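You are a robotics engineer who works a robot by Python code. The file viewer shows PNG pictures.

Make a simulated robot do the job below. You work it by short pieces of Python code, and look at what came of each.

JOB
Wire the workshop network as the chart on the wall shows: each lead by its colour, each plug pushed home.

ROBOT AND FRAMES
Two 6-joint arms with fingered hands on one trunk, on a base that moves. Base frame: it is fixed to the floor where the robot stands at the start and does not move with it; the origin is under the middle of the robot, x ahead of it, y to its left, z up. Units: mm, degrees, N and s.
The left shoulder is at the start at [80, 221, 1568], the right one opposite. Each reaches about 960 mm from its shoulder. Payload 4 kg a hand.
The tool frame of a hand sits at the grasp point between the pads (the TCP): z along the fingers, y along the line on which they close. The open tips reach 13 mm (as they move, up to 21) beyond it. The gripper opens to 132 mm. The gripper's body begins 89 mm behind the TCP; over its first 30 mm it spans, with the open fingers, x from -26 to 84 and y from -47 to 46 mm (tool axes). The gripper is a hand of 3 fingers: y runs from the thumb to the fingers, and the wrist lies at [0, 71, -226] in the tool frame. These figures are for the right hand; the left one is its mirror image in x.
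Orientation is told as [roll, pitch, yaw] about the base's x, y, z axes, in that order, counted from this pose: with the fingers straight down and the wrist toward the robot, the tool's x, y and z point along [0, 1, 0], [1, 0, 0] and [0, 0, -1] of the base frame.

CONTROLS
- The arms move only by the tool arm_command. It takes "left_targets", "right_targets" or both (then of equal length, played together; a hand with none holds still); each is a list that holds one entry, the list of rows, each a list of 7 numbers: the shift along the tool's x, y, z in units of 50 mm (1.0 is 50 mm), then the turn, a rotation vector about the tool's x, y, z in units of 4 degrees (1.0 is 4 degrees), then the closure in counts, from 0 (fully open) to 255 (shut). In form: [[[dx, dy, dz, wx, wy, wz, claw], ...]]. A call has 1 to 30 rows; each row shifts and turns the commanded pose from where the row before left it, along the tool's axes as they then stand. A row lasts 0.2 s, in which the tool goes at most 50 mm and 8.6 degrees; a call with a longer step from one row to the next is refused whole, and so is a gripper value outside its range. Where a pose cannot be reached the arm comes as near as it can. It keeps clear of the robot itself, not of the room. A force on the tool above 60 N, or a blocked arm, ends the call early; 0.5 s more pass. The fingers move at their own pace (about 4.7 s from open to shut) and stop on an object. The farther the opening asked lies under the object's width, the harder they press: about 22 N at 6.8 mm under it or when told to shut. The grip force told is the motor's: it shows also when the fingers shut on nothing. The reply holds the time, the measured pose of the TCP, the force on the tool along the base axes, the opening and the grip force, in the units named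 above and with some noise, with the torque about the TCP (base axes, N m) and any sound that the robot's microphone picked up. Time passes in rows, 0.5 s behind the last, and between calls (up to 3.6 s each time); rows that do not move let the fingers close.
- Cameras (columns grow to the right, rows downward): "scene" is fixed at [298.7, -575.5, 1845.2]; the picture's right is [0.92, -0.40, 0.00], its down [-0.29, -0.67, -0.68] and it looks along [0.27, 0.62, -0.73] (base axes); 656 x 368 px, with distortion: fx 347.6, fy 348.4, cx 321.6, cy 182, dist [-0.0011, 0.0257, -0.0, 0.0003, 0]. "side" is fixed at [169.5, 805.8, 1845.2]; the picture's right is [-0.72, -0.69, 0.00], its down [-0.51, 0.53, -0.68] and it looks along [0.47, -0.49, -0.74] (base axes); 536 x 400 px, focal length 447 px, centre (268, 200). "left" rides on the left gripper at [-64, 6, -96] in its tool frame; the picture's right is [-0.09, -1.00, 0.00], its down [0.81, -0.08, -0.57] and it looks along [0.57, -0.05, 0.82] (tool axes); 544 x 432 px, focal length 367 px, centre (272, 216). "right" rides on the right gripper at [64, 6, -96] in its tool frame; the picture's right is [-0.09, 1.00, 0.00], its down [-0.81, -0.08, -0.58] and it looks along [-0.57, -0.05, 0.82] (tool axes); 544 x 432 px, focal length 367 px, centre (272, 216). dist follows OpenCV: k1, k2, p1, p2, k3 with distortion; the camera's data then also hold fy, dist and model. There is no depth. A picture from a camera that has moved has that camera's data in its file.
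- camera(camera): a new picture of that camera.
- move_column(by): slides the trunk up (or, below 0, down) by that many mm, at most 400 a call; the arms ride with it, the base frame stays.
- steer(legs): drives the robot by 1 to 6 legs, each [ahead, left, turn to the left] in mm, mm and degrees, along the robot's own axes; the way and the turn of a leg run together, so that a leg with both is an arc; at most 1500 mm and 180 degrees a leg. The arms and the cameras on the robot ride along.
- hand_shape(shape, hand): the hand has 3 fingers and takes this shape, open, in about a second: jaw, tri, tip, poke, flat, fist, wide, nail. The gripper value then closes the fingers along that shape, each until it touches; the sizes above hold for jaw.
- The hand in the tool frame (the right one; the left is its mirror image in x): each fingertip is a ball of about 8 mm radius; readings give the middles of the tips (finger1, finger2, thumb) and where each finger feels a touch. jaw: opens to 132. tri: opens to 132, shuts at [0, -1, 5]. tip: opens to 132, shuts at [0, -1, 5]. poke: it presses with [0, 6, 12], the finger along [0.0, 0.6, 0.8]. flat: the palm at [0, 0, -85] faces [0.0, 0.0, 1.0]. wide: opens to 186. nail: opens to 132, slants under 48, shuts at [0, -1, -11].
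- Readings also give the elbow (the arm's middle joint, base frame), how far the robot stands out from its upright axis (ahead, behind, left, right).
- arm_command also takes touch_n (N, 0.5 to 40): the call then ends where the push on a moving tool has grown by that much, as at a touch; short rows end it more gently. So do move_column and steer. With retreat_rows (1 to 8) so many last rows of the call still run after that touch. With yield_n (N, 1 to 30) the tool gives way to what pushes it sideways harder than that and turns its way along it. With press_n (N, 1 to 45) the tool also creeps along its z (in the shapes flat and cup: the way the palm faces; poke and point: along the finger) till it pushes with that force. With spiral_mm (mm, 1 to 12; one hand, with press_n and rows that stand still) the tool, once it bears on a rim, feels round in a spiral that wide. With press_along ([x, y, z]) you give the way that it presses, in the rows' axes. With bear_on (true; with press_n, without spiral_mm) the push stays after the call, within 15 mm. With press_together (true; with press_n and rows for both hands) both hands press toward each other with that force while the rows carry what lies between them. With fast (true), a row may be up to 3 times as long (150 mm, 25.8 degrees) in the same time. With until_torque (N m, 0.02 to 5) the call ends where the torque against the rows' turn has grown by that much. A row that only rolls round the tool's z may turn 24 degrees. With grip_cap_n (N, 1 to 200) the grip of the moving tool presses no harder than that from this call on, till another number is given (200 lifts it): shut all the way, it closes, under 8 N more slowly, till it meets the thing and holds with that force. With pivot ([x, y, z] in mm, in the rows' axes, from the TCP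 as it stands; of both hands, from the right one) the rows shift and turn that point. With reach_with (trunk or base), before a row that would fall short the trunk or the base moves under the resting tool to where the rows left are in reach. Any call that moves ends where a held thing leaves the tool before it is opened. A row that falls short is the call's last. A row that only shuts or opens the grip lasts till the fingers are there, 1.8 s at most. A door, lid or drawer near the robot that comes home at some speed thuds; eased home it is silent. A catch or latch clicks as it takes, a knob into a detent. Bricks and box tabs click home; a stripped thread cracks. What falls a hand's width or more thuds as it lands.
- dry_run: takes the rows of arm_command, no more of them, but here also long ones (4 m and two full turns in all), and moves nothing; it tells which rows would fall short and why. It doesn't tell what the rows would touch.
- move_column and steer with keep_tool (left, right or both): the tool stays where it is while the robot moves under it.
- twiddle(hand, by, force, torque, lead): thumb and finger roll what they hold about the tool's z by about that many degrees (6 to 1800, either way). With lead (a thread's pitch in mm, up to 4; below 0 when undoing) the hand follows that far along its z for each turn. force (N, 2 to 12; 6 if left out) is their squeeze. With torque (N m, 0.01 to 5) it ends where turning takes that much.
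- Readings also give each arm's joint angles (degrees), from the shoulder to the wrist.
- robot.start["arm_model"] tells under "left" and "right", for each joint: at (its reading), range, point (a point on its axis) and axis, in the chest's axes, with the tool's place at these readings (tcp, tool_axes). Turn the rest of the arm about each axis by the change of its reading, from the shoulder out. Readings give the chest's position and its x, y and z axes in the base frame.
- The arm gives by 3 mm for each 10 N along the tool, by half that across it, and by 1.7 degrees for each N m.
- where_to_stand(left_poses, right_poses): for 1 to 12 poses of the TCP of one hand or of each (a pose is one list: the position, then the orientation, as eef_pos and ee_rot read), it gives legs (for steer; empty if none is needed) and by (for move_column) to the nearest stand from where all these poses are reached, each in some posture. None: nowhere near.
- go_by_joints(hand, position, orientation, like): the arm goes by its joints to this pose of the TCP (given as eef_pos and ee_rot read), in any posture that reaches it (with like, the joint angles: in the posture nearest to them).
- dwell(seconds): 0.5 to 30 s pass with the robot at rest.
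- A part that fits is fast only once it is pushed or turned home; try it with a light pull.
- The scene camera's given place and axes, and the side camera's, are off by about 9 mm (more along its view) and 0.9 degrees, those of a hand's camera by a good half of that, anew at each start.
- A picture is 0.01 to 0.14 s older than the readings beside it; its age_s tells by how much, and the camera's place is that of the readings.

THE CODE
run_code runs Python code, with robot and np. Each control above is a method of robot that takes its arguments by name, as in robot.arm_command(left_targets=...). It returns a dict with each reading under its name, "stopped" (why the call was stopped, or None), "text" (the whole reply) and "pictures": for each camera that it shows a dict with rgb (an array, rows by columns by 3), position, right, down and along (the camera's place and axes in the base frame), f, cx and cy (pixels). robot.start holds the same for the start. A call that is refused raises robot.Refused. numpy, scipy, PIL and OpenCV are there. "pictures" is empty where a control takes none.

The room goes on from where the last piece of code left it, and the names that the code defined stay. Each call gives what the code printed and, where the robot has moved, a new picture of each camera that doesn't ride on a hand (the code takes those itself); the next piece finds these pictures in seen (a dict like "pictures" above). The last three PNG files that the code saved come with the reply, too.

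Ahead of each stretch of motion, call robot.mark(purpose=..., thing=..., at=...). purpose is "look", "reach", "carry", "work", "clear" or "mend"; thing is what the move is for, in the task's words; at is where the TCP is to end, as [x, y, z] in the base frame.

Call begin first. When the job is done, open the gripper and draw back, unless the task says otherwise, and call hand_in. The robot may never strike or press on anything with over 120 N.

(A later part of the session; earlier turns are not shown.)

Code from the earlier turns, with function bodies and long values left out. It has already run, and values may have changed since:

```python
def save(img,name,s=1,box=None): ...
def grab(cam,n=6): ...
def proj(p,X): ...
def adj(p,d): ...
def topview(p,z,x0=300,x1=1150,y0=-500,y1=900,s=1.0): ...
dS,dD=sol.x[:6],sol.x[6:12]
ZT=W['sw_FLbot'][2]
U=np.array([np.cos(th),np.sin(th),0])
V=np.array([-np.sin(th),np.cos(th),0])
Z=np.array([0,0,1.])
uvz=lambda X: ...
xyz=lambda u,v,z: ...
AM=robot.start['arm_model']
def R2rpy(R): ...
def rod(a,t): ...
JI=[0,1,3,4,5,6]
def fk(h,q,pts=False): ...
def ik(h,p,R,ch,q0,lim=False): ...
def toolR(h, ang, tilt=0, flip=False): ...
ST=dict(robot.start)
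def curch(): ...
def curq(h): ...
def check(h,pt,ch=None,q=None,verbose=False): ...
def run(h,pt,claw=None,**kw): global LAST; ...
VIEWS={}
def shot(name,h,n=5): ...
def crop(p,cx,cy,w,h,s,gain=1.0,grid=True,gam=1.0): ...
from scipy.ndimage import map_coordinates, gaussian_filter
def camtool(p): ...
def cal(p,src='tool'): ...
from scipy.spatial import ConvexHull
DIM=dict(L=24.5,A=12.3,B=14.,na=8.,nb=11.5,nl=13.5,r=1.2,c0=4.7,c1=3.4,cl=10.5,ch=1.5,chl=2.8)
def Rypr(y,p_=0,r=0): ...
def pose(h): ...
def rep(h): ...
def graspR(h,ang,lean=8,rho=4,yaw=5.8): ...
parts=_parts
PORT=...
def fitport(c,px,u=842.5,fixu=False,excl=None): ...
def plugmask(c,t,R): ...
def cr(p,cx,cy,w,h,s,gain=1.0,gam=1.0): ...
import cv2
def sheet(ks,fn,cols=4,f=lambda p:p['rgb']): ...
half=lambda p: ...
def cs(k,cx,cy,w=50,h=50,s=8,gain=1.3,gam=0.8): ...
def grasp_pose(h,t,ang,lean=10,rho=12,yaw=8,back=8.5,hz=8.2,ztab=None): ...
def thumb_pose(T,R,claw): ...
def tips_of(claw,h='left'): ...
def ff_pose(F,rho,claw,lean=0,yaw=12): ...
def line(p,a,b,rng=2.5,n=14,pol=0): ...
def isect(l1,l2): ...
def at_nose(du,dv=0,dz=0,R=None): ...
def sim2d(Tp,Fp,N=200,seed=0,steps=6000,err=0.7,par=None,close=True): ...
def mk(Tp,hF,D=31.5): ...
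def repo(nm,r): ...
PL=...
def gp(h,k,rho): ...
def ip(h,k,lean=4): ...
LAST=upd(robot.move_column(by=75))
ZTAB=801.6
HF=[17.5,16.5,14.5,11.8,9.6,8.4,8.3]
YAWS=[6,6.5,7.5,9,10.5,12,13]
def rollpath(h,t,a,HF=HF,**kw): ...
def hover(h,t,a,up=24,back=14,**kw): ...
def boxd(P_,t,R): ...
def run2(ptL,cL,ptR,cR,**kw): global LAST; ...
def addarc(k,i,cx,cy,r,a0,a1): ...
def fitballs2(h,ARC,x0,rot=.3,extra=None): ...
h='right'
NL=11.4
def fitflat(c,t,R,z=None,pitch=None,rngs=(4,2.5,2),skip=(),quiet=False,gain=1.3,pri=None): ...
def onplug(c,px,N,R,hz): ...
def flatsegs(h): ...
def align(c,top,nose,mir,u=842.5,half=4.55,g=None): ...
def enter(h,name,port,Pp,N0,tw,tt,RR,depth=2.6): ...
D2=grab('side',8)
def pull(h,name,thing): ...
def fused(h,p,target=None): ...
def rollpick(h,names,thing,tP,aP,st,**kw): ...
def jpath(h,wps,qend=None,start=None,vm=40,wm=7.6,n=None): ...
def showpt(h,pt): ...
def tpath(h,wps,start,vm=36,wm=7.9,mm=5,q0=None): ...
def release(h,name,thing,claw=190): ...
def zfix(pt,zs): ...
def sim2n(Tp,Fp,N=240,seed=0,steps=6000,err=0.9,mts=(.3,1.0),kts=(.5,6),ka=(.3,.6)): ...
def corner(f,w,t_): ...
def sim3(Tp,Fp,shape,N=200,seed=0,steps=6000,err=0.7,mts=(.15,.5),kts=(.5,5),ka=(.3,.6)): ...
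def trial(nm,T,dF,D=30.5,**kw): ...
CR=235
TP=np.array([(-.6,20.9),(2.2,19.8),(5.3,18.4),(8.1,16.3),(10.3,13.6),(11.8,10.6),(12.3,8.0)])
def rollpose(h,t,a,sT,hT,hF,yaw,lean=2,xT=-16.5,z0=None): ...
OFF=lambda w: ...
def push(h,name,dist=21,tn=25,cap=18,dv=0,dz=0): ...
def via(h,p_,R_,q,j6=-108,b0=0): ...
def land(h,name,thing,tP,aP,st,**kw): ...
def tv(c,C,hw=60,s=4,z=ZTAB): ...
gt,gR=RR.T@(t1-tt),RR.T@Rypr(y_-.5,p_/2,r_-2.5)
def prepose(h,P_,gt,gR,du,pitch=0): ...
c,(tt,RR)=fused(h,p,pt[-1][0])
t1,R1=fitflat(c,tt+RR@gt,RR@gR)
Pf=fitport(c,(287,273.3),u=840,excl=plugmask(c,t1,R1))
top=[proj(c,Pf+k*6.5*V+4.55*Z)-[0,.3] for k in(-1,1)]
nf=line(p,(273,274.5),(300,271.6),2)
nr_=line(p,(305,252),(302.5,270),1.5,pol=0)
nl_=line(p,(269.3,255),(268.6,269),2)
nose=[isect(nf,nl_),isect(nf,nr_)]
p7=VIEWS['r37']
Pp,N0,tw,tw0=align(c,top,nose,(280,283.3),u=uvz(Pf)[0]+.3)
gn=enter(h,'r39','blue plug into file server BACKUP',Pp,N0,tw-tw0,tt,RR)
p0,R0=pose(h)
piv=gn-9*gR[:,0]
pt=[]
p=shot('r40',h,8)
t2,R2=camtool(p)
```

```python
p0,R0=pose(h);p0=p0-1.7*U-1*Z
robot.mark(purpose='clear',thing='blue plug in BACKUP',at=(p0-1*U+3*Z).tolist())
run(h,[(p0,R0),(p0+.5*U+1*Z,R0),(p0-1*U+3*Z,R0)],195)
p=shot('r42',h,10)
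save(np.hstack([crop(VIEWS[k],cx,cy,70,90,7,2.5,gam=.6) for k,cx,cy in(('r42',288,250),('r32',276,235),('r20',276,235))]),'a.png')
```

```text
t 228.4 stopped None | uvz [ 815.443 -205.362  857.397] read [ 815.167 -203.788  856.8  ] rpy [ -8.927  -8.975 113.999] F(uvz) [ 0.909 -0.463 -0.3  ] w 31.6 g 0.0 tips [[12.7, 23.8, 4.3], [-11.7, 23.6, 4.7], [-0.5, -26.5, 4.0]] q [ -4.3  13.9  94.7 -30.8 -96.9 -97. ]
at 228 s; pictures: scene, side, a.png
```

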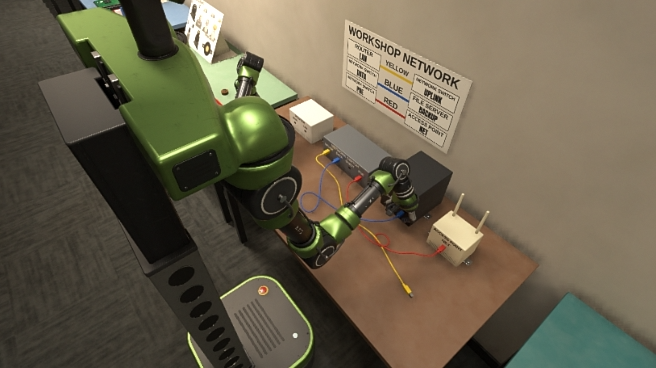

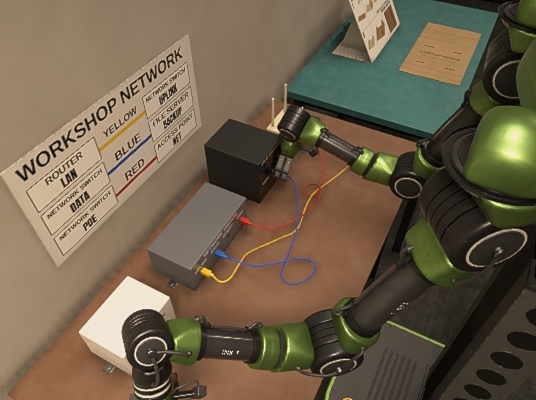

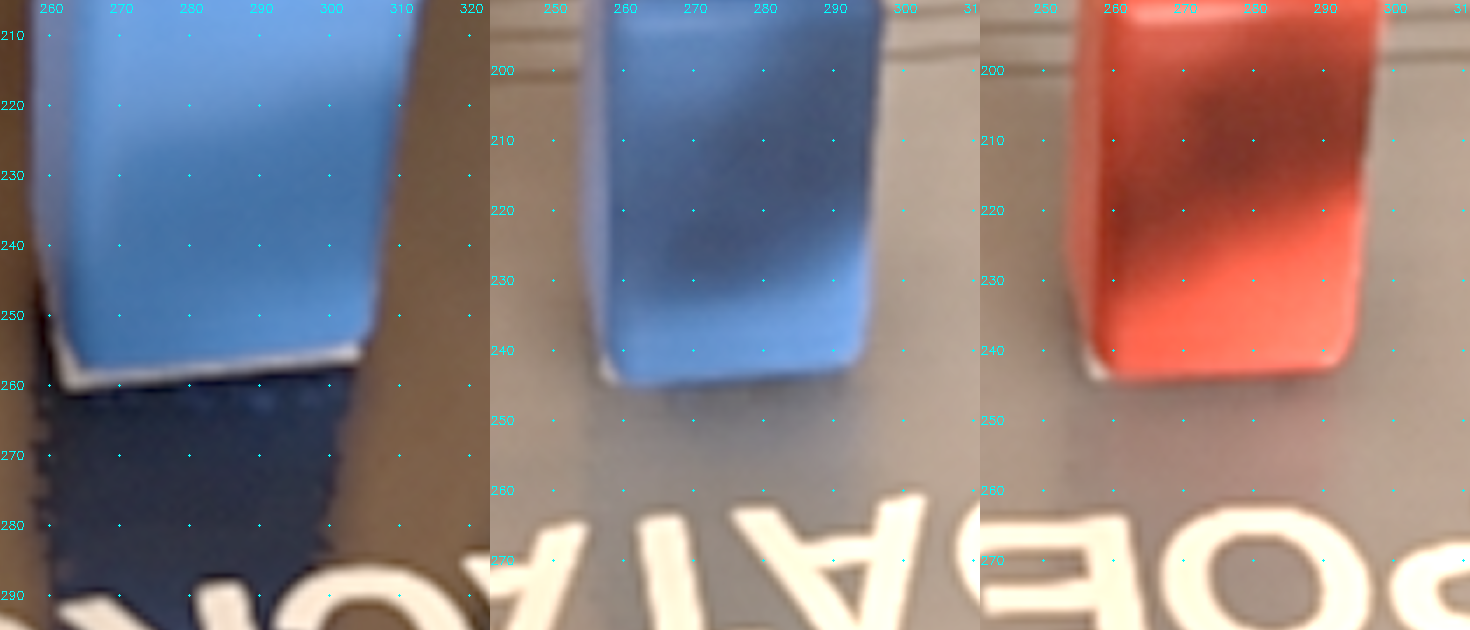

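```python
def facemap(p,P_,u,s=10,box=(-30,30,-8,40)):
    c=cal(p,'cam');vs=np.arange(box[1],box[0],-1/s);zs=np.arange(box[3],box[2],-1/s);A,B=np.meshgrid(vs,zs);P0=uvz(P_)
    X=xyz(u,P0[1],P0[2])+A.ravel()[:,None]*V+B.ravel()[:,None]*Z
    uv=proj(c,X).reshape(*A.shape,2).astype(np.float32)-.5
    return cv2.remap(c['f32'].astype(np.float32),uv[...,0],uv[...,1],cv2.INTER_CUBIC),c
ims=[]
for port,k0,ks in(('BACKUP','r39',('r40','r42')),('DATA','r29',('r30','r32')),('POE','r17',('r18','r20')),('NET','r7',('r8','r11'))):
    P_={'BACKUP':xyz(841,-204.5,850),'DATA':xyz(841,154,850),'POE':xyz(841,20,850),'NET':xyz(841,-389.5,850)}[port]
    a,c0=facemap(VIEWS[k0],P_,841);row=[a]
    for k in ks:
        b,c1=facemap(VIEWS[k],P_,841);ga,gb=[gaussian_filter(x.mean(2),2)-gaussian_filter(x.mean(2),25) for x in(a,b)]
        T=ga[120:270,120:480].astype(np.float32);r=cv2.matchTemplate(gb.astype(np.float32),T,cv2.TM_CCOEFF_NORMED);_,mx,_,loc=cv2.minMaxLoc(r)
        Wm=np.array([[1,0,loc[0]],[0,1,loc[1]]],np.float32);_,Wm=cv2.findTransformECC(T,gb.astype(np.float32),Wm,cv2.MOTION_AFFINE)
        Wm[:,2]-=Wm[:,:2]@[120,120];b=cv2.warpAffine(b,Wm,b.shape[1::-1],flags=cv2.INTER_CUBIC|cv2.WARP_INVERSE_MAP)
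        d=uvz(P_+5*Z-c1['position']);print(port,k,'match %.2f'%mx,'theta %.1f'%np.degrees(np.arctan2(d[0],-d[2])));row.append(b)
    row=[(255*np.clip(x[270:430,190:410]*2/255,0,1)**.6).astype(np.uint8) for x in row]
    im=cv2.resize(np.hstack(row),None,fx=2,fy=2)
    for y in range(0,320,20): im[y,::8]=(0,255,255)
    ims.append(im)
save(np.vstack(ims),'a.png')
```

```text
BACKUP r40 match 0.94 theta 48.3
BACKUP r42 match 0.96 theta 49.4
DATA r30 match 0.91 theta 39.3
DATA r32 match 0.97 theta 40.2
POE r18 match 0.97 theta 39.3
POE r20 match 0.97 theta 39.8
NET r8 match 0.98 theta 40.9
NET r11 match 0.99 theta 41.7
at 228 s; pictures: a.png
```

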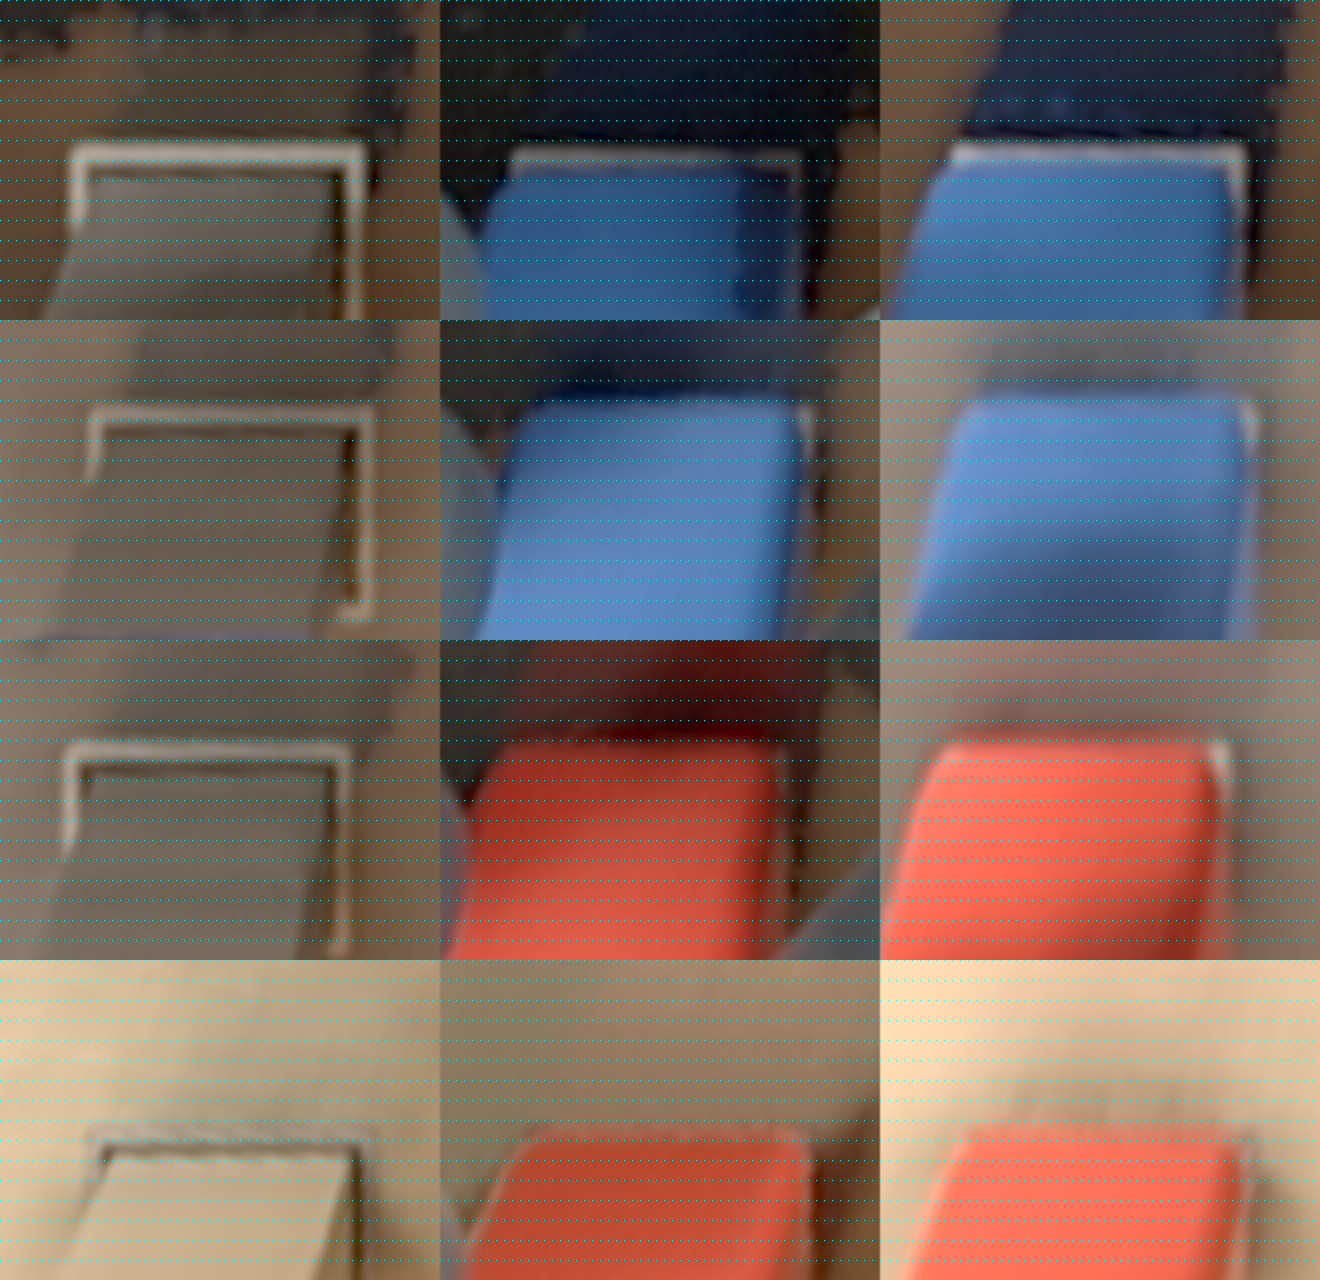

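```python
S2=grab('scene',8);im=topview(adj(S2,dS),ZT+8,640,840,-320,-120,4);save(im,'a.png')
save(topview(adj(S2,dS),ZT+6,450,950,-330,620,1.4),'b.png')
PL['yellowB']=(np.array([743,-235,809.4]),-83.)
DZ=85
ph,Rh_=hover('left',*PL['yellowB'])
ch=curch();ch2=(ch[0]-DZ*Z,ch[1])
q=np.array([-71,45,44,-54,-58,-109.])
for P_ in [(ph,Rh_)]+rollpath('left',*PL['yellowB']):
    q,e=ik('left',*P_,ch2,q);print(np.round(q),round(e,1))
q,e=ik('left',*prepose('left',PORT['LAN'],np.array([20,-3,7.5]),graspR('left',0,2,-7,9).T,0),ch2,np.array([15,22,95,-28,-98,-121.]));print('LAN',np.round(q),e)
for qr in ([68,10,112,-28,-98,-110],[72,5,120,-28,-100,-110]):
    a,b,J=fk('right',np.array(qr,float),True);print(np.round(uvz(ch[0]+ch[1]@a)),R2rpy(ch[1]@b),[np.round(uvz(ch[0]+ch[1]@x)).tolist() for x in J])
```

```text
[ -70.   42.   56.  -47.  -66. -117.] 0.0
[ -71.   45.   46.  -50.  -62. -111.] 0.0
[ -71.   45.   46.  -51.  -61. -111.] 0.0
[ -70.   45.   46.  -49.  -60. -112.] 0.0
[ -69.   47.   44.  -45.  -59. -115.] 0.0
[ -67.   50.   39.  -39.  -59. -119.] 0.0
[ -66.   55.   31.  -35.  -58. -121.] 0.0
[ -65.   64.   14.  -33.  -52. -119.] 0.0
LAN [  14.   23.   96.  -30. -101. -122.] 2.64573597113497e-13
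[ 467. -665.  932.] [-15.168  -7.31   54.075] [[309.0, -209.0, 1474.0], [309.0, -209.0, 1370.0], [348.0, -304.0, 1008.0], [390.0, -409.0, 1034.0], [464.0, -592.0, 1157.0], [443.0, -627.0, 1100.0]]
[ 425. -640.  942.] [-16.509  -7.468  49.465] [[309.0, -209.0, 1474.0], [309.0, -209.0, 1370.0], [331.0, -276.0, 1000.0], [365.0, -382.0, 1032.0], [424.0, -564.0, 1165.0], [401.0, -597.0, 1109.0]]
at 228 s; pictures: a.png, b.png
```

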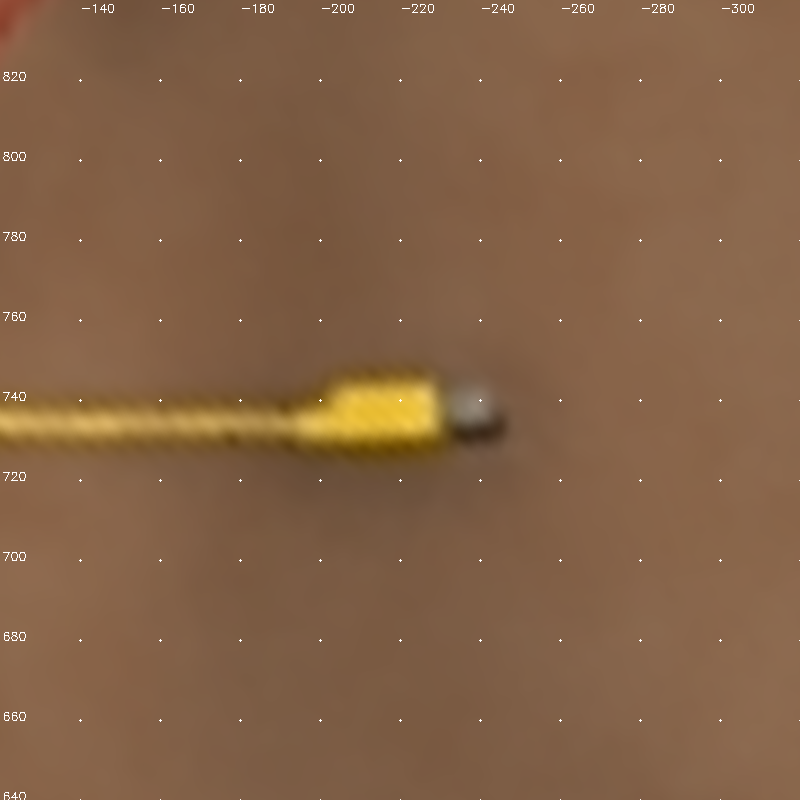

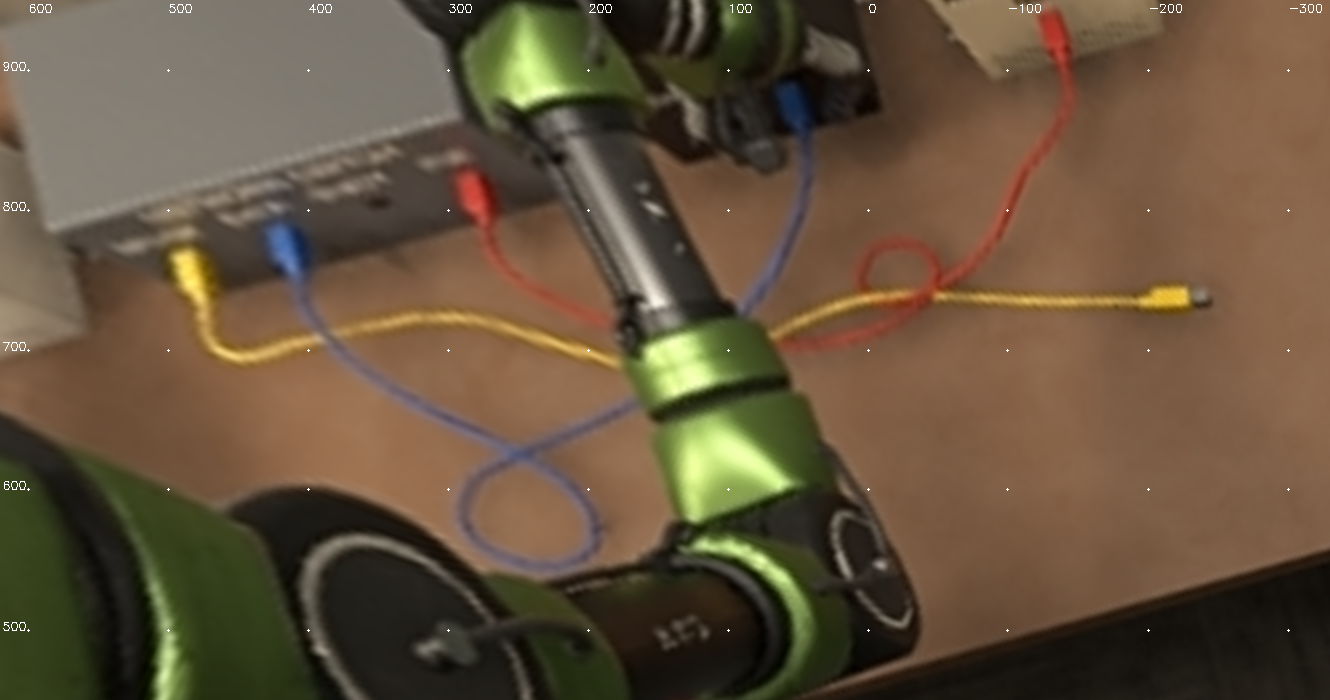

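```python
import inspect
print(PL,PORT,NL,CR,ZT,ZTAB)
print(ST['chest position'],curq('left'),curq('right'))
print([ (AM['left']['range'][j]) for j in JI])
```

```text
{'blueA': (array([541.958, 386.25 , 809.399]), np.float64(-106.59050106405384)), 'blueB': (array([501.361, 398.537, 809.4  ]), -106.5), 'redA': (array([606.868, 297.675, 809.399]), np.float64(114.96482442065539)), 'redB': (array([573. , 273. , 809.4]), 117.0), 'yellowB': (array([ 743. , -235. ,  809.4]), -83.0)} {'UPLINK': array([750.894, 442.057, 849.4  ]), 'LAN': array([704.992, 605.356, 849.4  ]), 'DATA': array([768.24 , 375.911, 849.6  ]), 'POE': array([805.115, 249.16 , 849.4  ]), 'BACKUP': array([865.503,  28.779, 849.6  ]), 'NET': array([ 915.52 , -143.618,  849.4  ])} 11.4 235 799.1626508423183 801.6
[221.2, 74.9, 1370.1] [  37.8   21.2   97.9  -32.8 -111.1 -110.7] [ -4.3  13.9  94.7 -30.8 -96.9 -97. ]
[[-107.0, 107.0], [-66.0, 124.0], [2.0, 147.0], [-164.0, 164.0], [-115.0, 115.0], [-172.0, 172.0]]
at 228 s; pictures: none, as the robot has not moved
```

```python
S9=grab('scene');D9=grab('side')
save(S9['rgb'],'a.png',2.2);save(D9['rgb'],'b.png',2.2)
print(S9['position'],S2['position'],D9['position'],D2['position'])
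print(pose('right'),pose('left'))
```

```text
[ 298.7 -575.5 1845.2] [ 298.7 -575.5 1845.2] [ 169.5  805.8 1845.2] [ 169.5  805.8 1845.2]
(array([840.591,  22.959, 857.397]), array([[-0.912, -0.402,  0.079],
       [-0.38 ,  0.902,  0.204],
       [-0.153,  0.156, -0.976]])) (array([506.84 , 725.283, 931.477]), array([[ 0.684,  0.719,  0.123],
       [ 0.729, -0.676, -0.105],
       [ 0.008,  0.161, -0.987]]))
at 228 s; pictures: a.png, b.png
```

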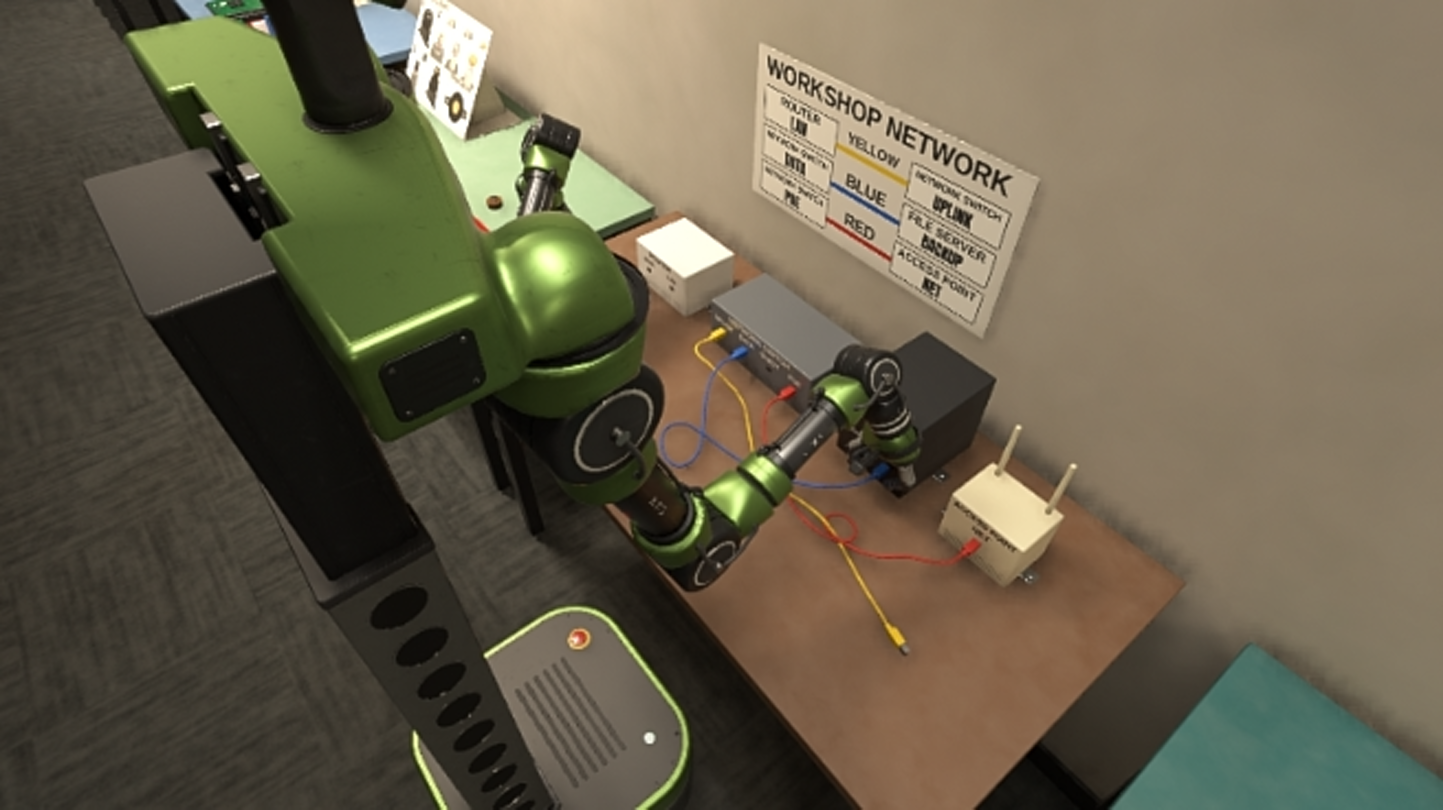

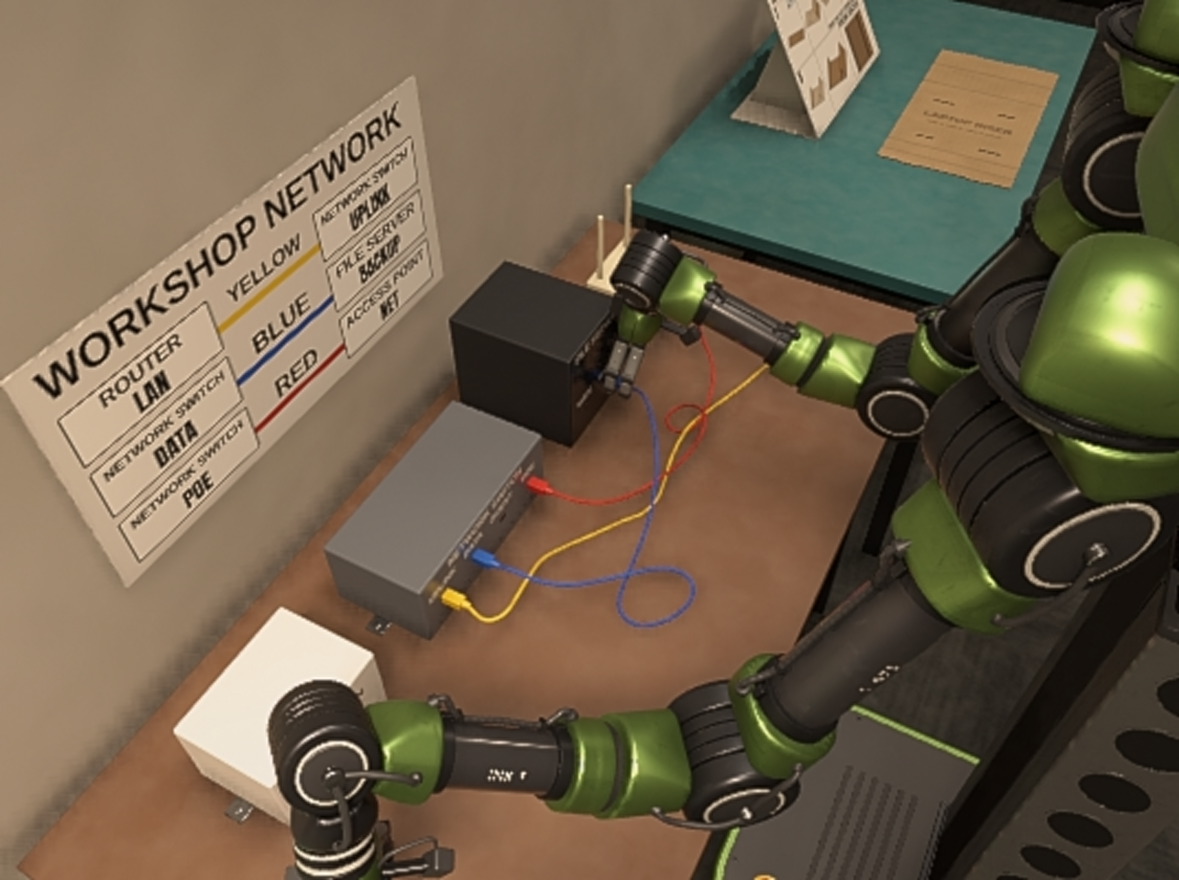

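```python
S9=grab('scene',16);D9=grab('side',16)
a=topview(adj(S9,dS),ZT+6,520,960,-300,520,1.6);b=topview(adj(D9,dD),ZT+6,520,960,-300,520,1.6)
save(np.vstack([a,b]),'a.png')
save(crop(D9,290,225,150,140,8,1.3),'b.png')
save(crop(S9,385,255,90,100,11,1.3),'c.png')
```

```text
at 228 s; pictures: a.png, b.png, c.png
```

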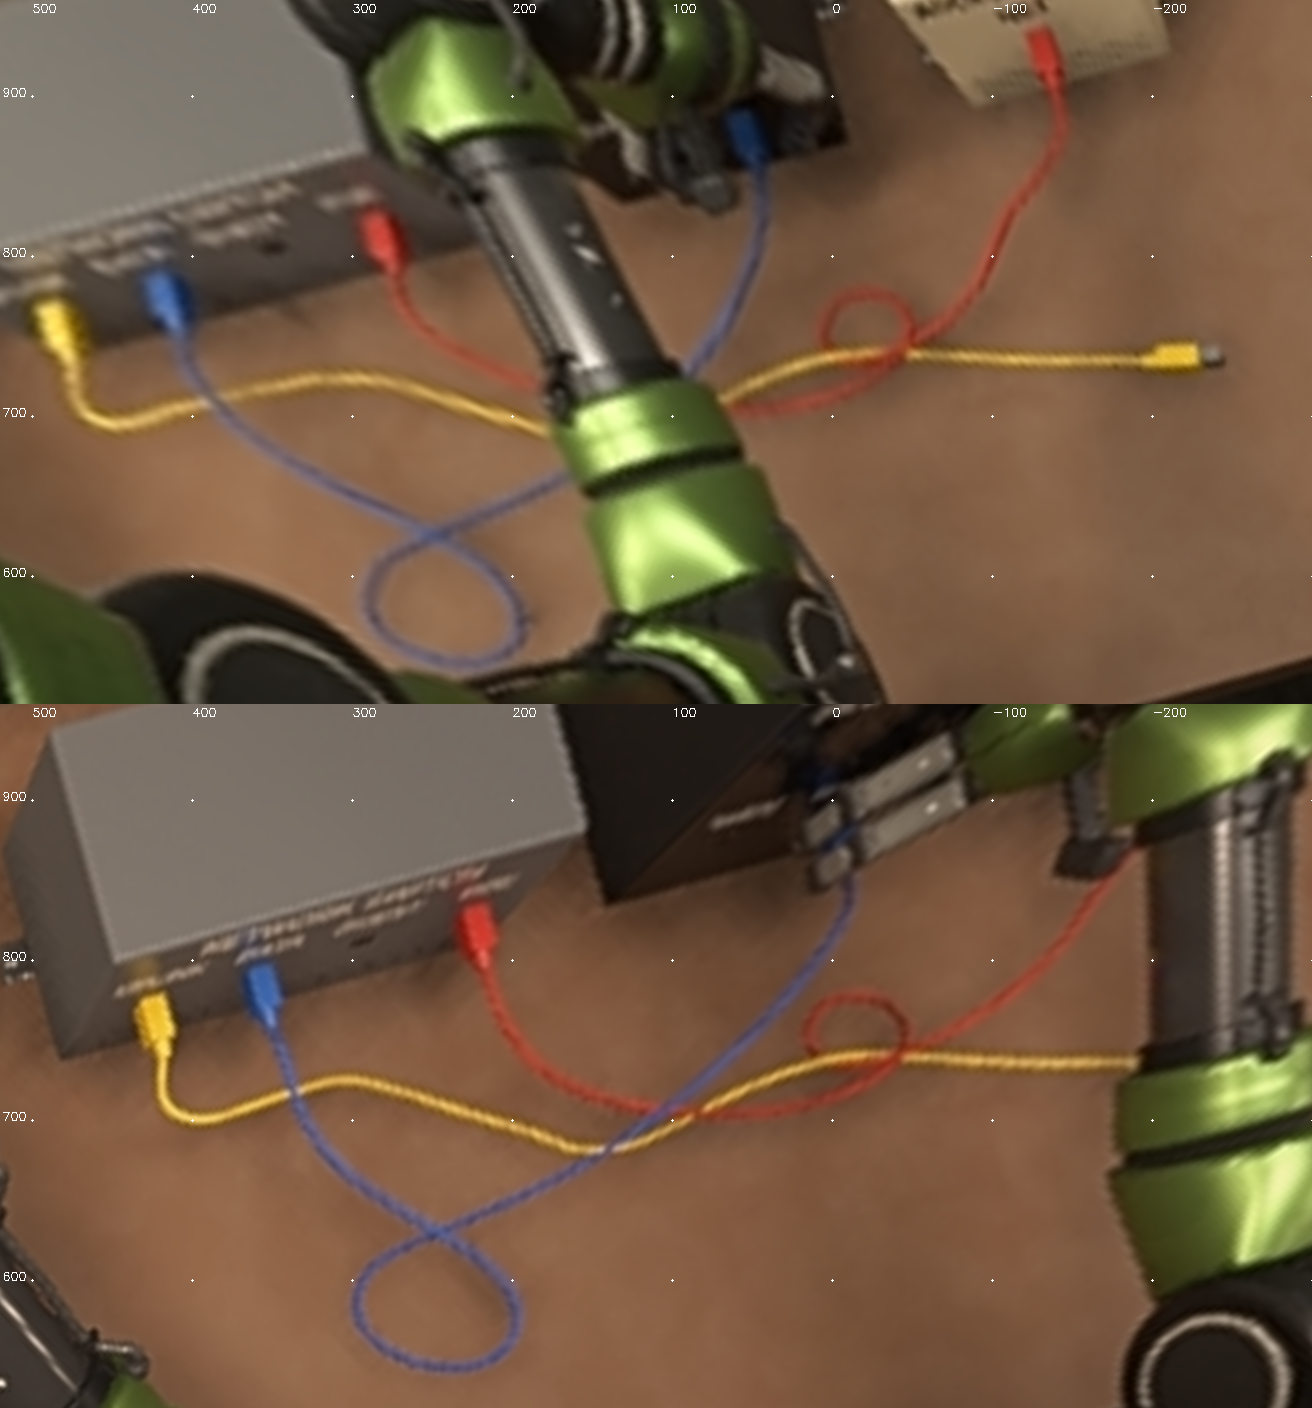

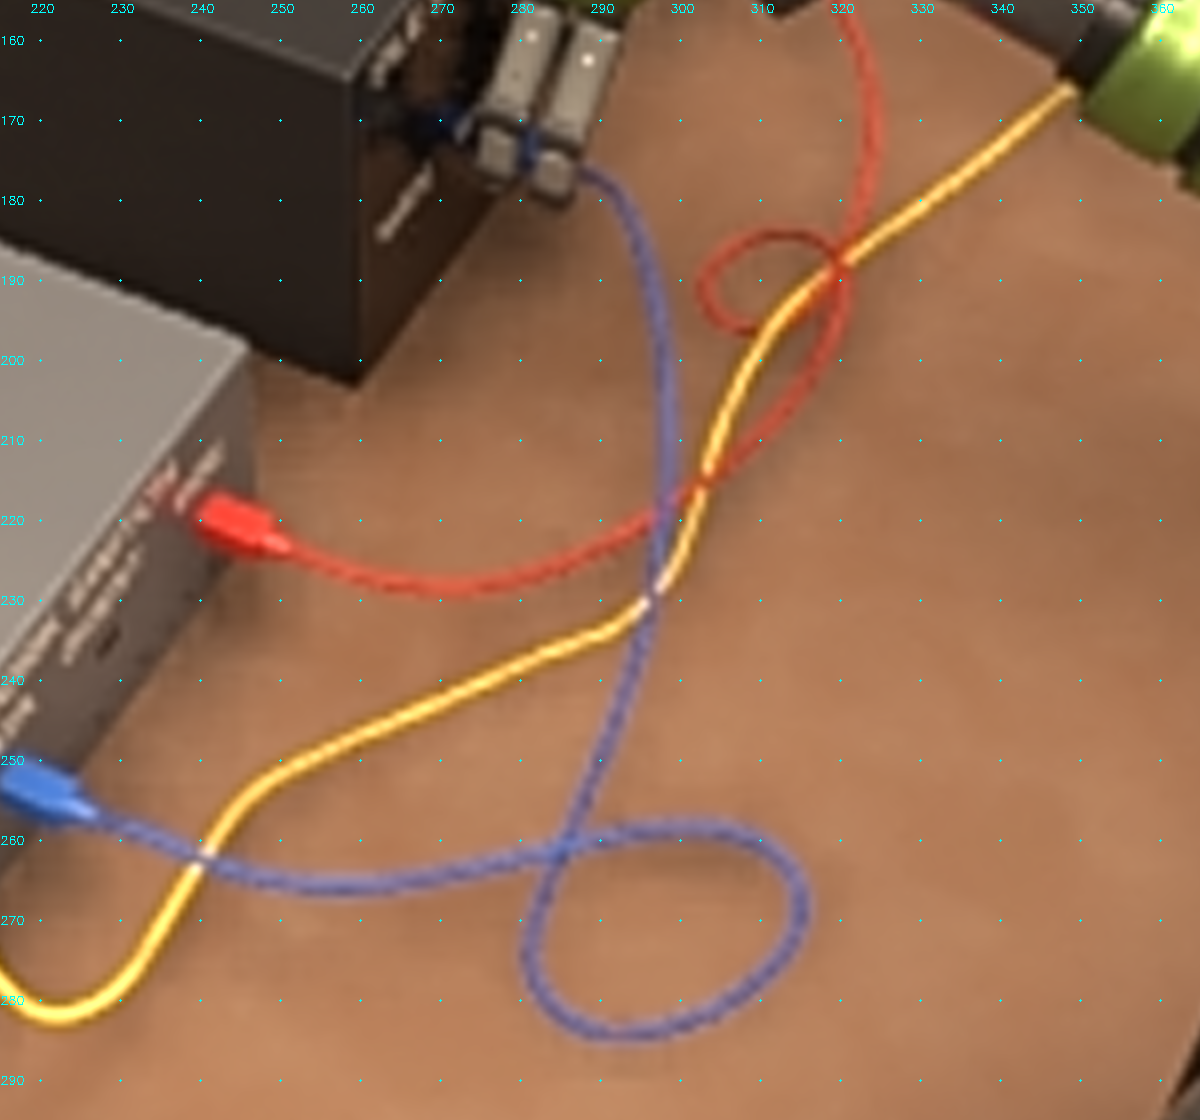

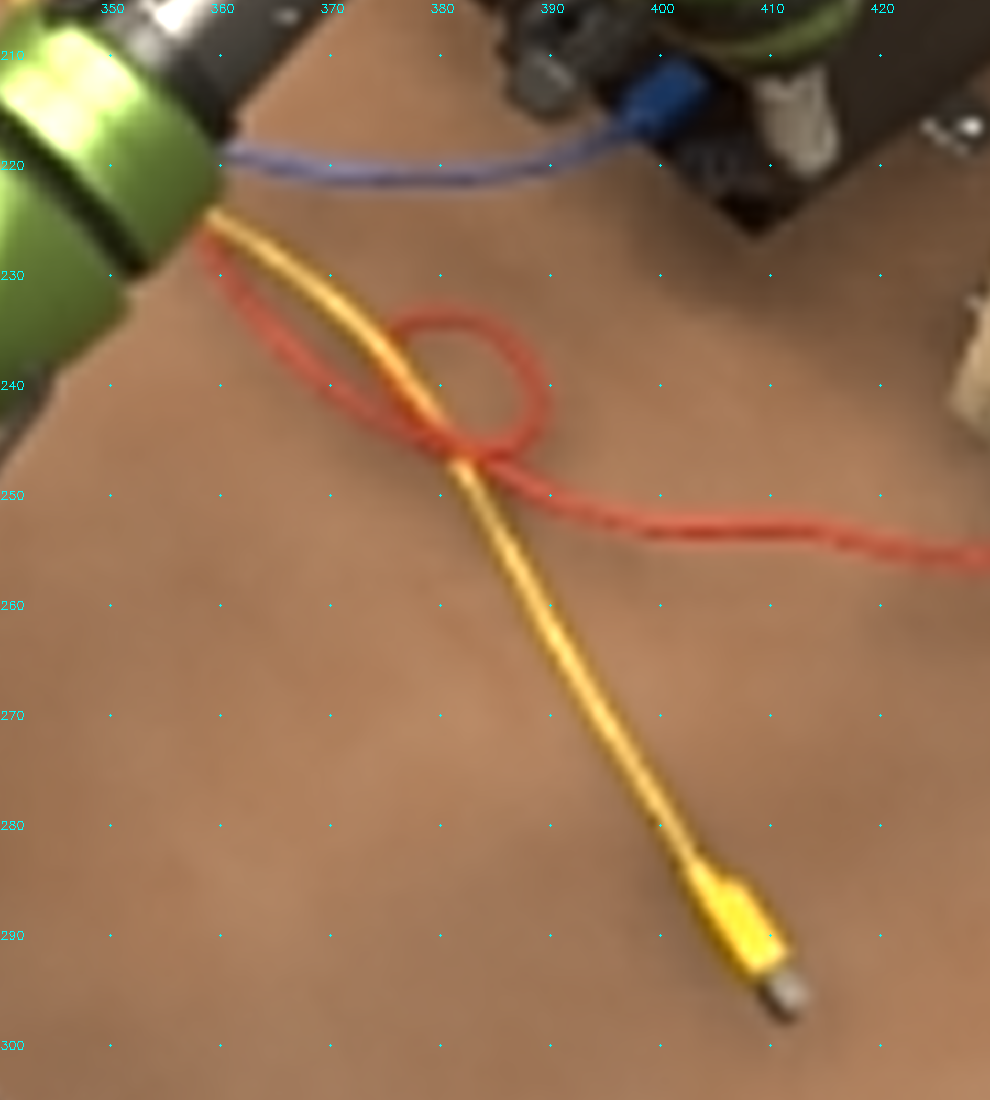

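```python
cS=adj(S9,dS)
def drawp(c,t,R,w=36,s=22):
    q=proj(c,t-10*R[:,0]);im=crop(c,q[0],q[1],w,w,s,1.2);x0,y0,s_=crop.o
    for X in parts(DIM):
        q=proj(c,t+X@R.T);cv2.polylines(im,[((q[ConvexHull(q).vertices]-[x0,y0])*s_).astype(np.int32)],True,(0,255,0),1)
    return im
tY=np.array([737,-229,809.4]);aY=-87
save(np.hstack([drawp(cS,PORT['NET'],Rypr(15.7)),drawp(cS,tY,Rypr(aY,0,90))]),'a.png')
print(DIM,TP,HF,YAWS)
h='left';COL='yellow'
ch=curch()
for DZ in (85,100,115):
    c2=(ch[0]-DZ*Z,ch[1]);ph,Rh_=hover(h,tY,aY);RPq=rollpath(h,tY,aY)
    Q=check(h,[(ph,Rh_)]+RPq,c2,np.array([-70,42,56,-47,-66,-117.]));print(DZ,np.round(Q[[0,1,-1]]))
    pl=(PORT['LAN']-27*U+8*Z,toolR(h,15.7-10,2));q,e=ik(h,*pl,c2,np.array([14,23,96,-30,-101,-122.]));print(np.round(q),[np.round(uvz(c2[0]+c2[1]@x)) for x in fk(h,q,True)[2]])
```

```text
{'L': 26.0, 'A': 12.5, 'B': 15.5, 'na': 7.9, 'nb': 11.9, 'nl': 13.4, 'r': 1.4, 'c0': 4.7, 'c1': 3.4, 'cl': 10.7, 'ch': 2.0, 'chl': 1.9} [[-0.6 20.9]
 [ 2.2 19.8]
 [ 5.3 18.4]
 [ 8.1 16.3]
 [10.3 13.6]
 [11.8 10.6]
 [12.3  8.6]] [np.float64(11.899999999999999), np.float64(10.3), np.float64(9.399999999999999), np.float64(8.9), np.float64(8.399999999999999), np.float64(7.8), np.float64(7.8)] [6, 6.5, 7.5, 8.5, 9.5, 10, 10]
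left rows 7 maxstep 28 min margin 28.9 err 0.0 end [ -64.   55.   31.  -28.  -58. -128.] max dq [1. 5. 8. 5. 4. 5.]
85 [[ -69.   39.   61.  -44.  -64. -122.]
 [ -70.   41.   53.  -47.  -60. -117.]
 [ -64.   55.   31.  -28.  -58. -128.]]
[  11.   22.   97.  -37.  -98. -122.] [array([ 309.,  233., 1389.]), array([ 309.,  232., 1285.]), array([483., 265., 952.]), array([595., 286., 971.]), array([ 796.,  324., 1083.]), array([ 805.,  368., 1029.])]
left rows 7 maxstep 28 min margin 33.3 err 0.0 end [ -64.   54.   35.  -27.  -61. -130.] max dq [1. 4. 8. 5. 4. 5.]
100 [[ -69.   39.   64.  -43.  -66. -124.]
 [ -70.   41.   56.  -46.  -62. -119.]
 [ -64.   54.   35.  -27.  -61. -130.]]
[  11.   23.   98.  -37. -100. -124.] [array([ 309.,  233., 1374.]), array([ 309.,  232., 1270.]), array([488., 266., 940.]), array([599., 287., 963.]), array([ 796.,  324., 1083.]), array([ 805.,  368., 1029.])]
left rows 7 maxstep 28 min margin 36.8 err 0.0 end [ -64.   54.   39.  -26.  -63. -132.] max dq [1. 4. 7. 5. 3. 5.]
115 [[ -69.   40.   65.  -43.  -67. -126.]
 [ -70.   42.   58.  -45.  -64. -121.]
 [ -64.   54.   39.  -26.  -63. -132.]]
[  11.   24.   99.  -37. -102. -125.] [array([ 309.,  233., 1359.]), array([ 309.,  232., 1255.]), array([493., 267., 928.]), array([604., 288., 956.]), array([ 796.,  324., 1083.]), array([ 805.,  368., 1029.])]
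at 228 s; pictures: a.png
```

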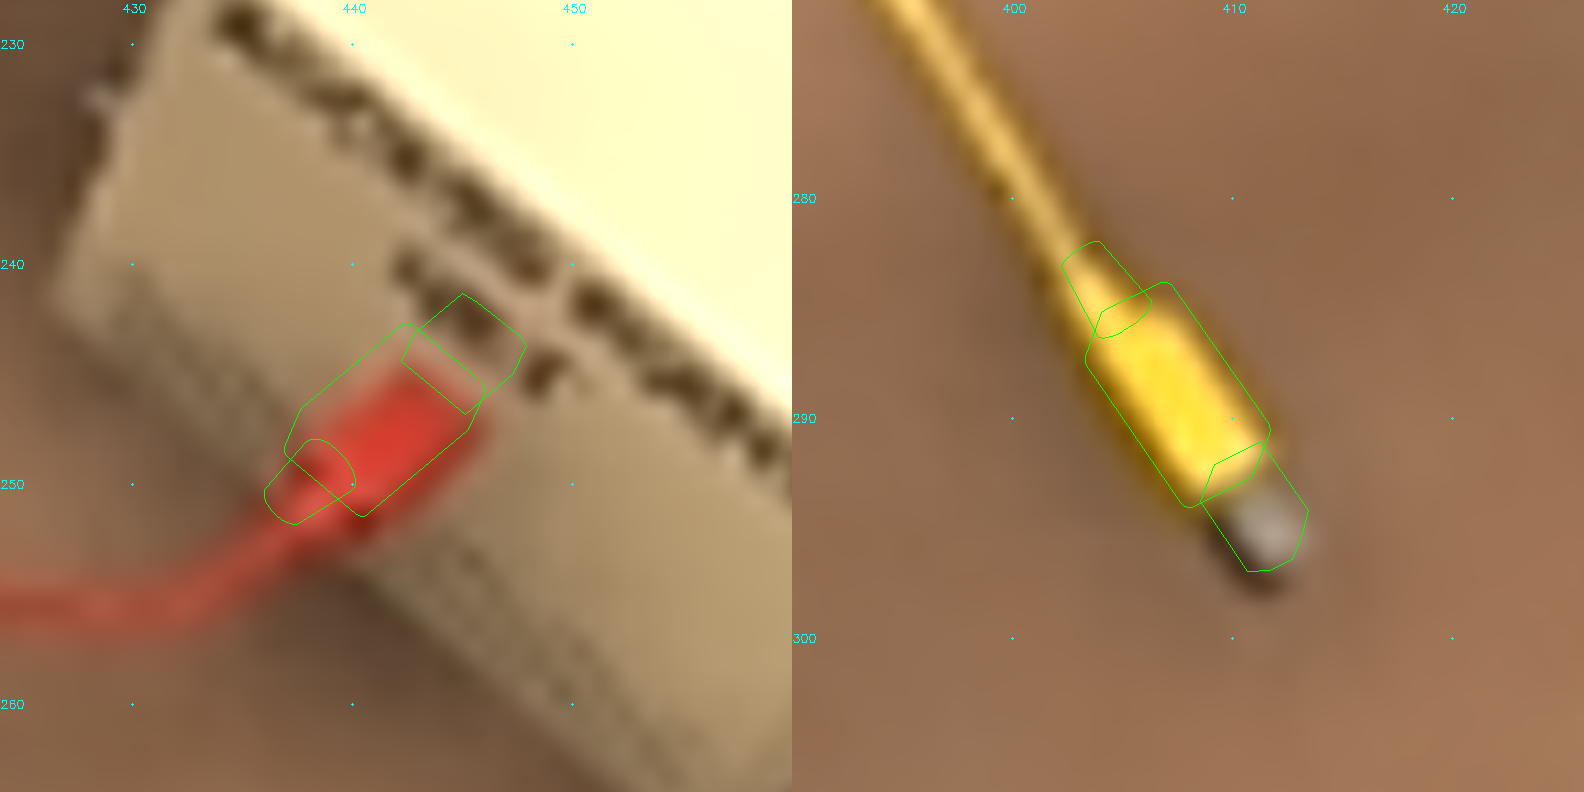

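```python
for aY in (-86,-89,-92):
  for DZ in (0,30,55,80):
    c2=(ch[0]-DZ*Z,ch[1]);ph,Rh_=hover(h,tY,aY);RPq=rollpath(h,tY,aY)
    q=np.array([-70,42,56,-47,-66,-117.]);Q=[]
    for p_,R_ in [(ph,Rh_)]+RPq:
        q,e=ik(h,p_,R_,c2,q);Q.append(np.r_[q,e])
    print(aY,DZ,np.round(Q[0]),np.round(Q[-1]),[np.round(uvz(c2[0]+c2[1]@x)) for x in fk(h,q,True)[2][1:3]])
```

```text
-86 0 [ -69.   41.   44.  -51.  -55. -108.    0.] [ -64.   58.   12.  -36.  -42. -115.   21.] [array([ 309.,  232., 1370.]), array([ 455.,  -71., 1202.])]
-86 30 [ -69.   39.   52.  -48.  -58. -114.    0.] [ -64.   60.   12.  -35.  -45. -118.   10.] [array([ 309.,  232., 1340.]), array([ 458.,  -77., 1185.])]
-86 55 [ -69.   39.   56.  -47.  -61. -117.    0.] [ -64.   62.   12.  -33.  -48. -120.    1.] [array([ 309.,  232., 1315.]), array([ 460.,  -82., 1172.])]
-86 80 [ -69.   39.   60.  -45.  -64. -121.    0.] [ -64.   56.   29.  -29.  -57. -126.    0.] [array([ 309.,  232., 1290.]), array([ 453.,  -67., 1111.])]
-89 0 [ -69.   39.   47.  -49.  -52. -112.    0.] [ -64.   58.   12.  -35.  -41. -119.   20.] [array([ 309.,  232., 1370.]), array([ 457.,  -70., 1201.])]
-89 30 [ -69.   38.   53.  -46.  -56. -117.    0.] [ -64.   60.   12.  -33.  -43. -121.    9.] [array([ 309.,  232., 1340.]), array([ 459.,  -77., 1185.])]
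-89 55 [ -69.   38.   58.  -44.  -59. -121.    0.] [ -64.   62.   12.  -32.  -46. -123.    0.] [array([ 309.,  232., 1315.]), array([ 462.,  -81., 1172.])]
-89 80 [ -69.   38.   62.  -43.  -62. -124.    0.] [ -64.   55.   30.  -27.  -56. -130.    0.] [array([ 309.,  232., 1290.]), array([ 453.,  -64., 1108.])]
-92 0 [ -68.   38.   48.  -47.  -50. -116.    0.] [ -64.   58.   12.  -33.  -39. -123.   19.] [array([ 309.,  232., 1370.]), array([ 458.,  -70., 1201.])]
-92 30 [ -68.   38.   55.  -44.  -54. -121.    0.] [ -64.   60.   12.  -31.  -42. -125.    8.] [array([ 309.,  232., 1340.]), array([ 461.,  -76., 1185.])]
-92 55 [ -68.   37.   59.  -42.  -57. -124.    0.] [ -64.   60.   16.  -29.  -46. -128.    0.] [array([ 309.,  232., 1315.]), array([ 461.,  -76., 1161.])]
-92 80 [ -68.   38.   63.  -41.  -60. -128.    0.] [ -64.   55.   31.  -25.  -55. -134.    0.] [array([ 309.,  232., 1290.]), array([ 454.,  -62., 1105.])]
at 228 s; pictures: none, as the robot has not moved
```

```python
DZ=90;aY=-89;ph,Rh_=hover('left',tY,aY);RPq=rollpath('left',tY,aY)
def skel(h,q,ch):
    a,b,PP=fk(h,np.array(q,float),True);P_=[ch[0]+ch[1]@x for x in PP[1:]+[a-150*b[:,2],a]]
    return np.vstack([np.linspace(x,y,10) for x,y in zip(P_[:-1],P_[1:])])
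from scipy.spatial.distance import cdist
c2=(ch[0]-DZ*Z,ch[1]);QL=check('left',[(ph,Rh_)]+RPq,c2,np.array([-70,42,56,-47,-66,-117.]))
for q1 in (35,42,50,58,68):
    for qq in ([q1,18,112,-28,-104,-100],[q1,26,104,-28,-108,-100]):
        s=skel('right',qq,c2);print(qq,np.round(uvz(s[-1])),'elbow',np.round(uvz(s[10])),'dist',[round(cdist(s,skel('left',q,c2)).min()) for q in QL[[0,1,-1]]])
```

```text
left rows 7 maxstep 28 min margin 31.1 err 0.0 end [ -64.   54.   33.  -26.  -58. -132.] max dq [1. 5. 8. 5. 4. 5.]
[35, 18, 112, -28, -104, -100] [ 734. -530.  910.] elbow [ 434. -297.  936.] dist [34, 19, 38]
[35, 26, 104, -28, -108, -100] [ 762. -546.  929.] elbow [ 472. -323.  960.] dist [37, 19, 39]
[42, 18, 112, -28, -104, -100] [ 692. -579.  910.] elbow [ 422. -311.  936.] dist [70, 51, 79]
[42, 26, 104, -28, -108, -100] [ 717. -599.  929.] elbow [ 457. -342.  960.] dist [71, 52, 80]
[50, 18, 112, -28, -104, -100] [ 636. -628.  910.] elbow [ 407. -326.  936.] dist [107, 88, 123]
[50, 26, 104, -28, -108, -100] [ 659. -652.  929.] elbow [ 437. -361.  960.] dist [107, 86, 125]
[58, 18, 112, -28, -104, -100] [ 575. -670.  910.] elbow [ 390. -338.  936.] dist [138, 120, 166]
[58, 26, 104, -28, -108, -100] [ 594. -696.  929.] elbow [ 414. -378.  960.] dist [130, 118, 169]
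[68, 18, 112, -28, -104, -100] [ 491. -709.  910.] elbow [ 366. -350.  936.] dist [158, 150, 200]
[68, 26, 104, -28, -108, -100] [ 505. -738.  929.] elbow [ 384. -393.  960.] dist [157, 150, 203]
at 228 s; pictures: none, as the robot has not moved
```

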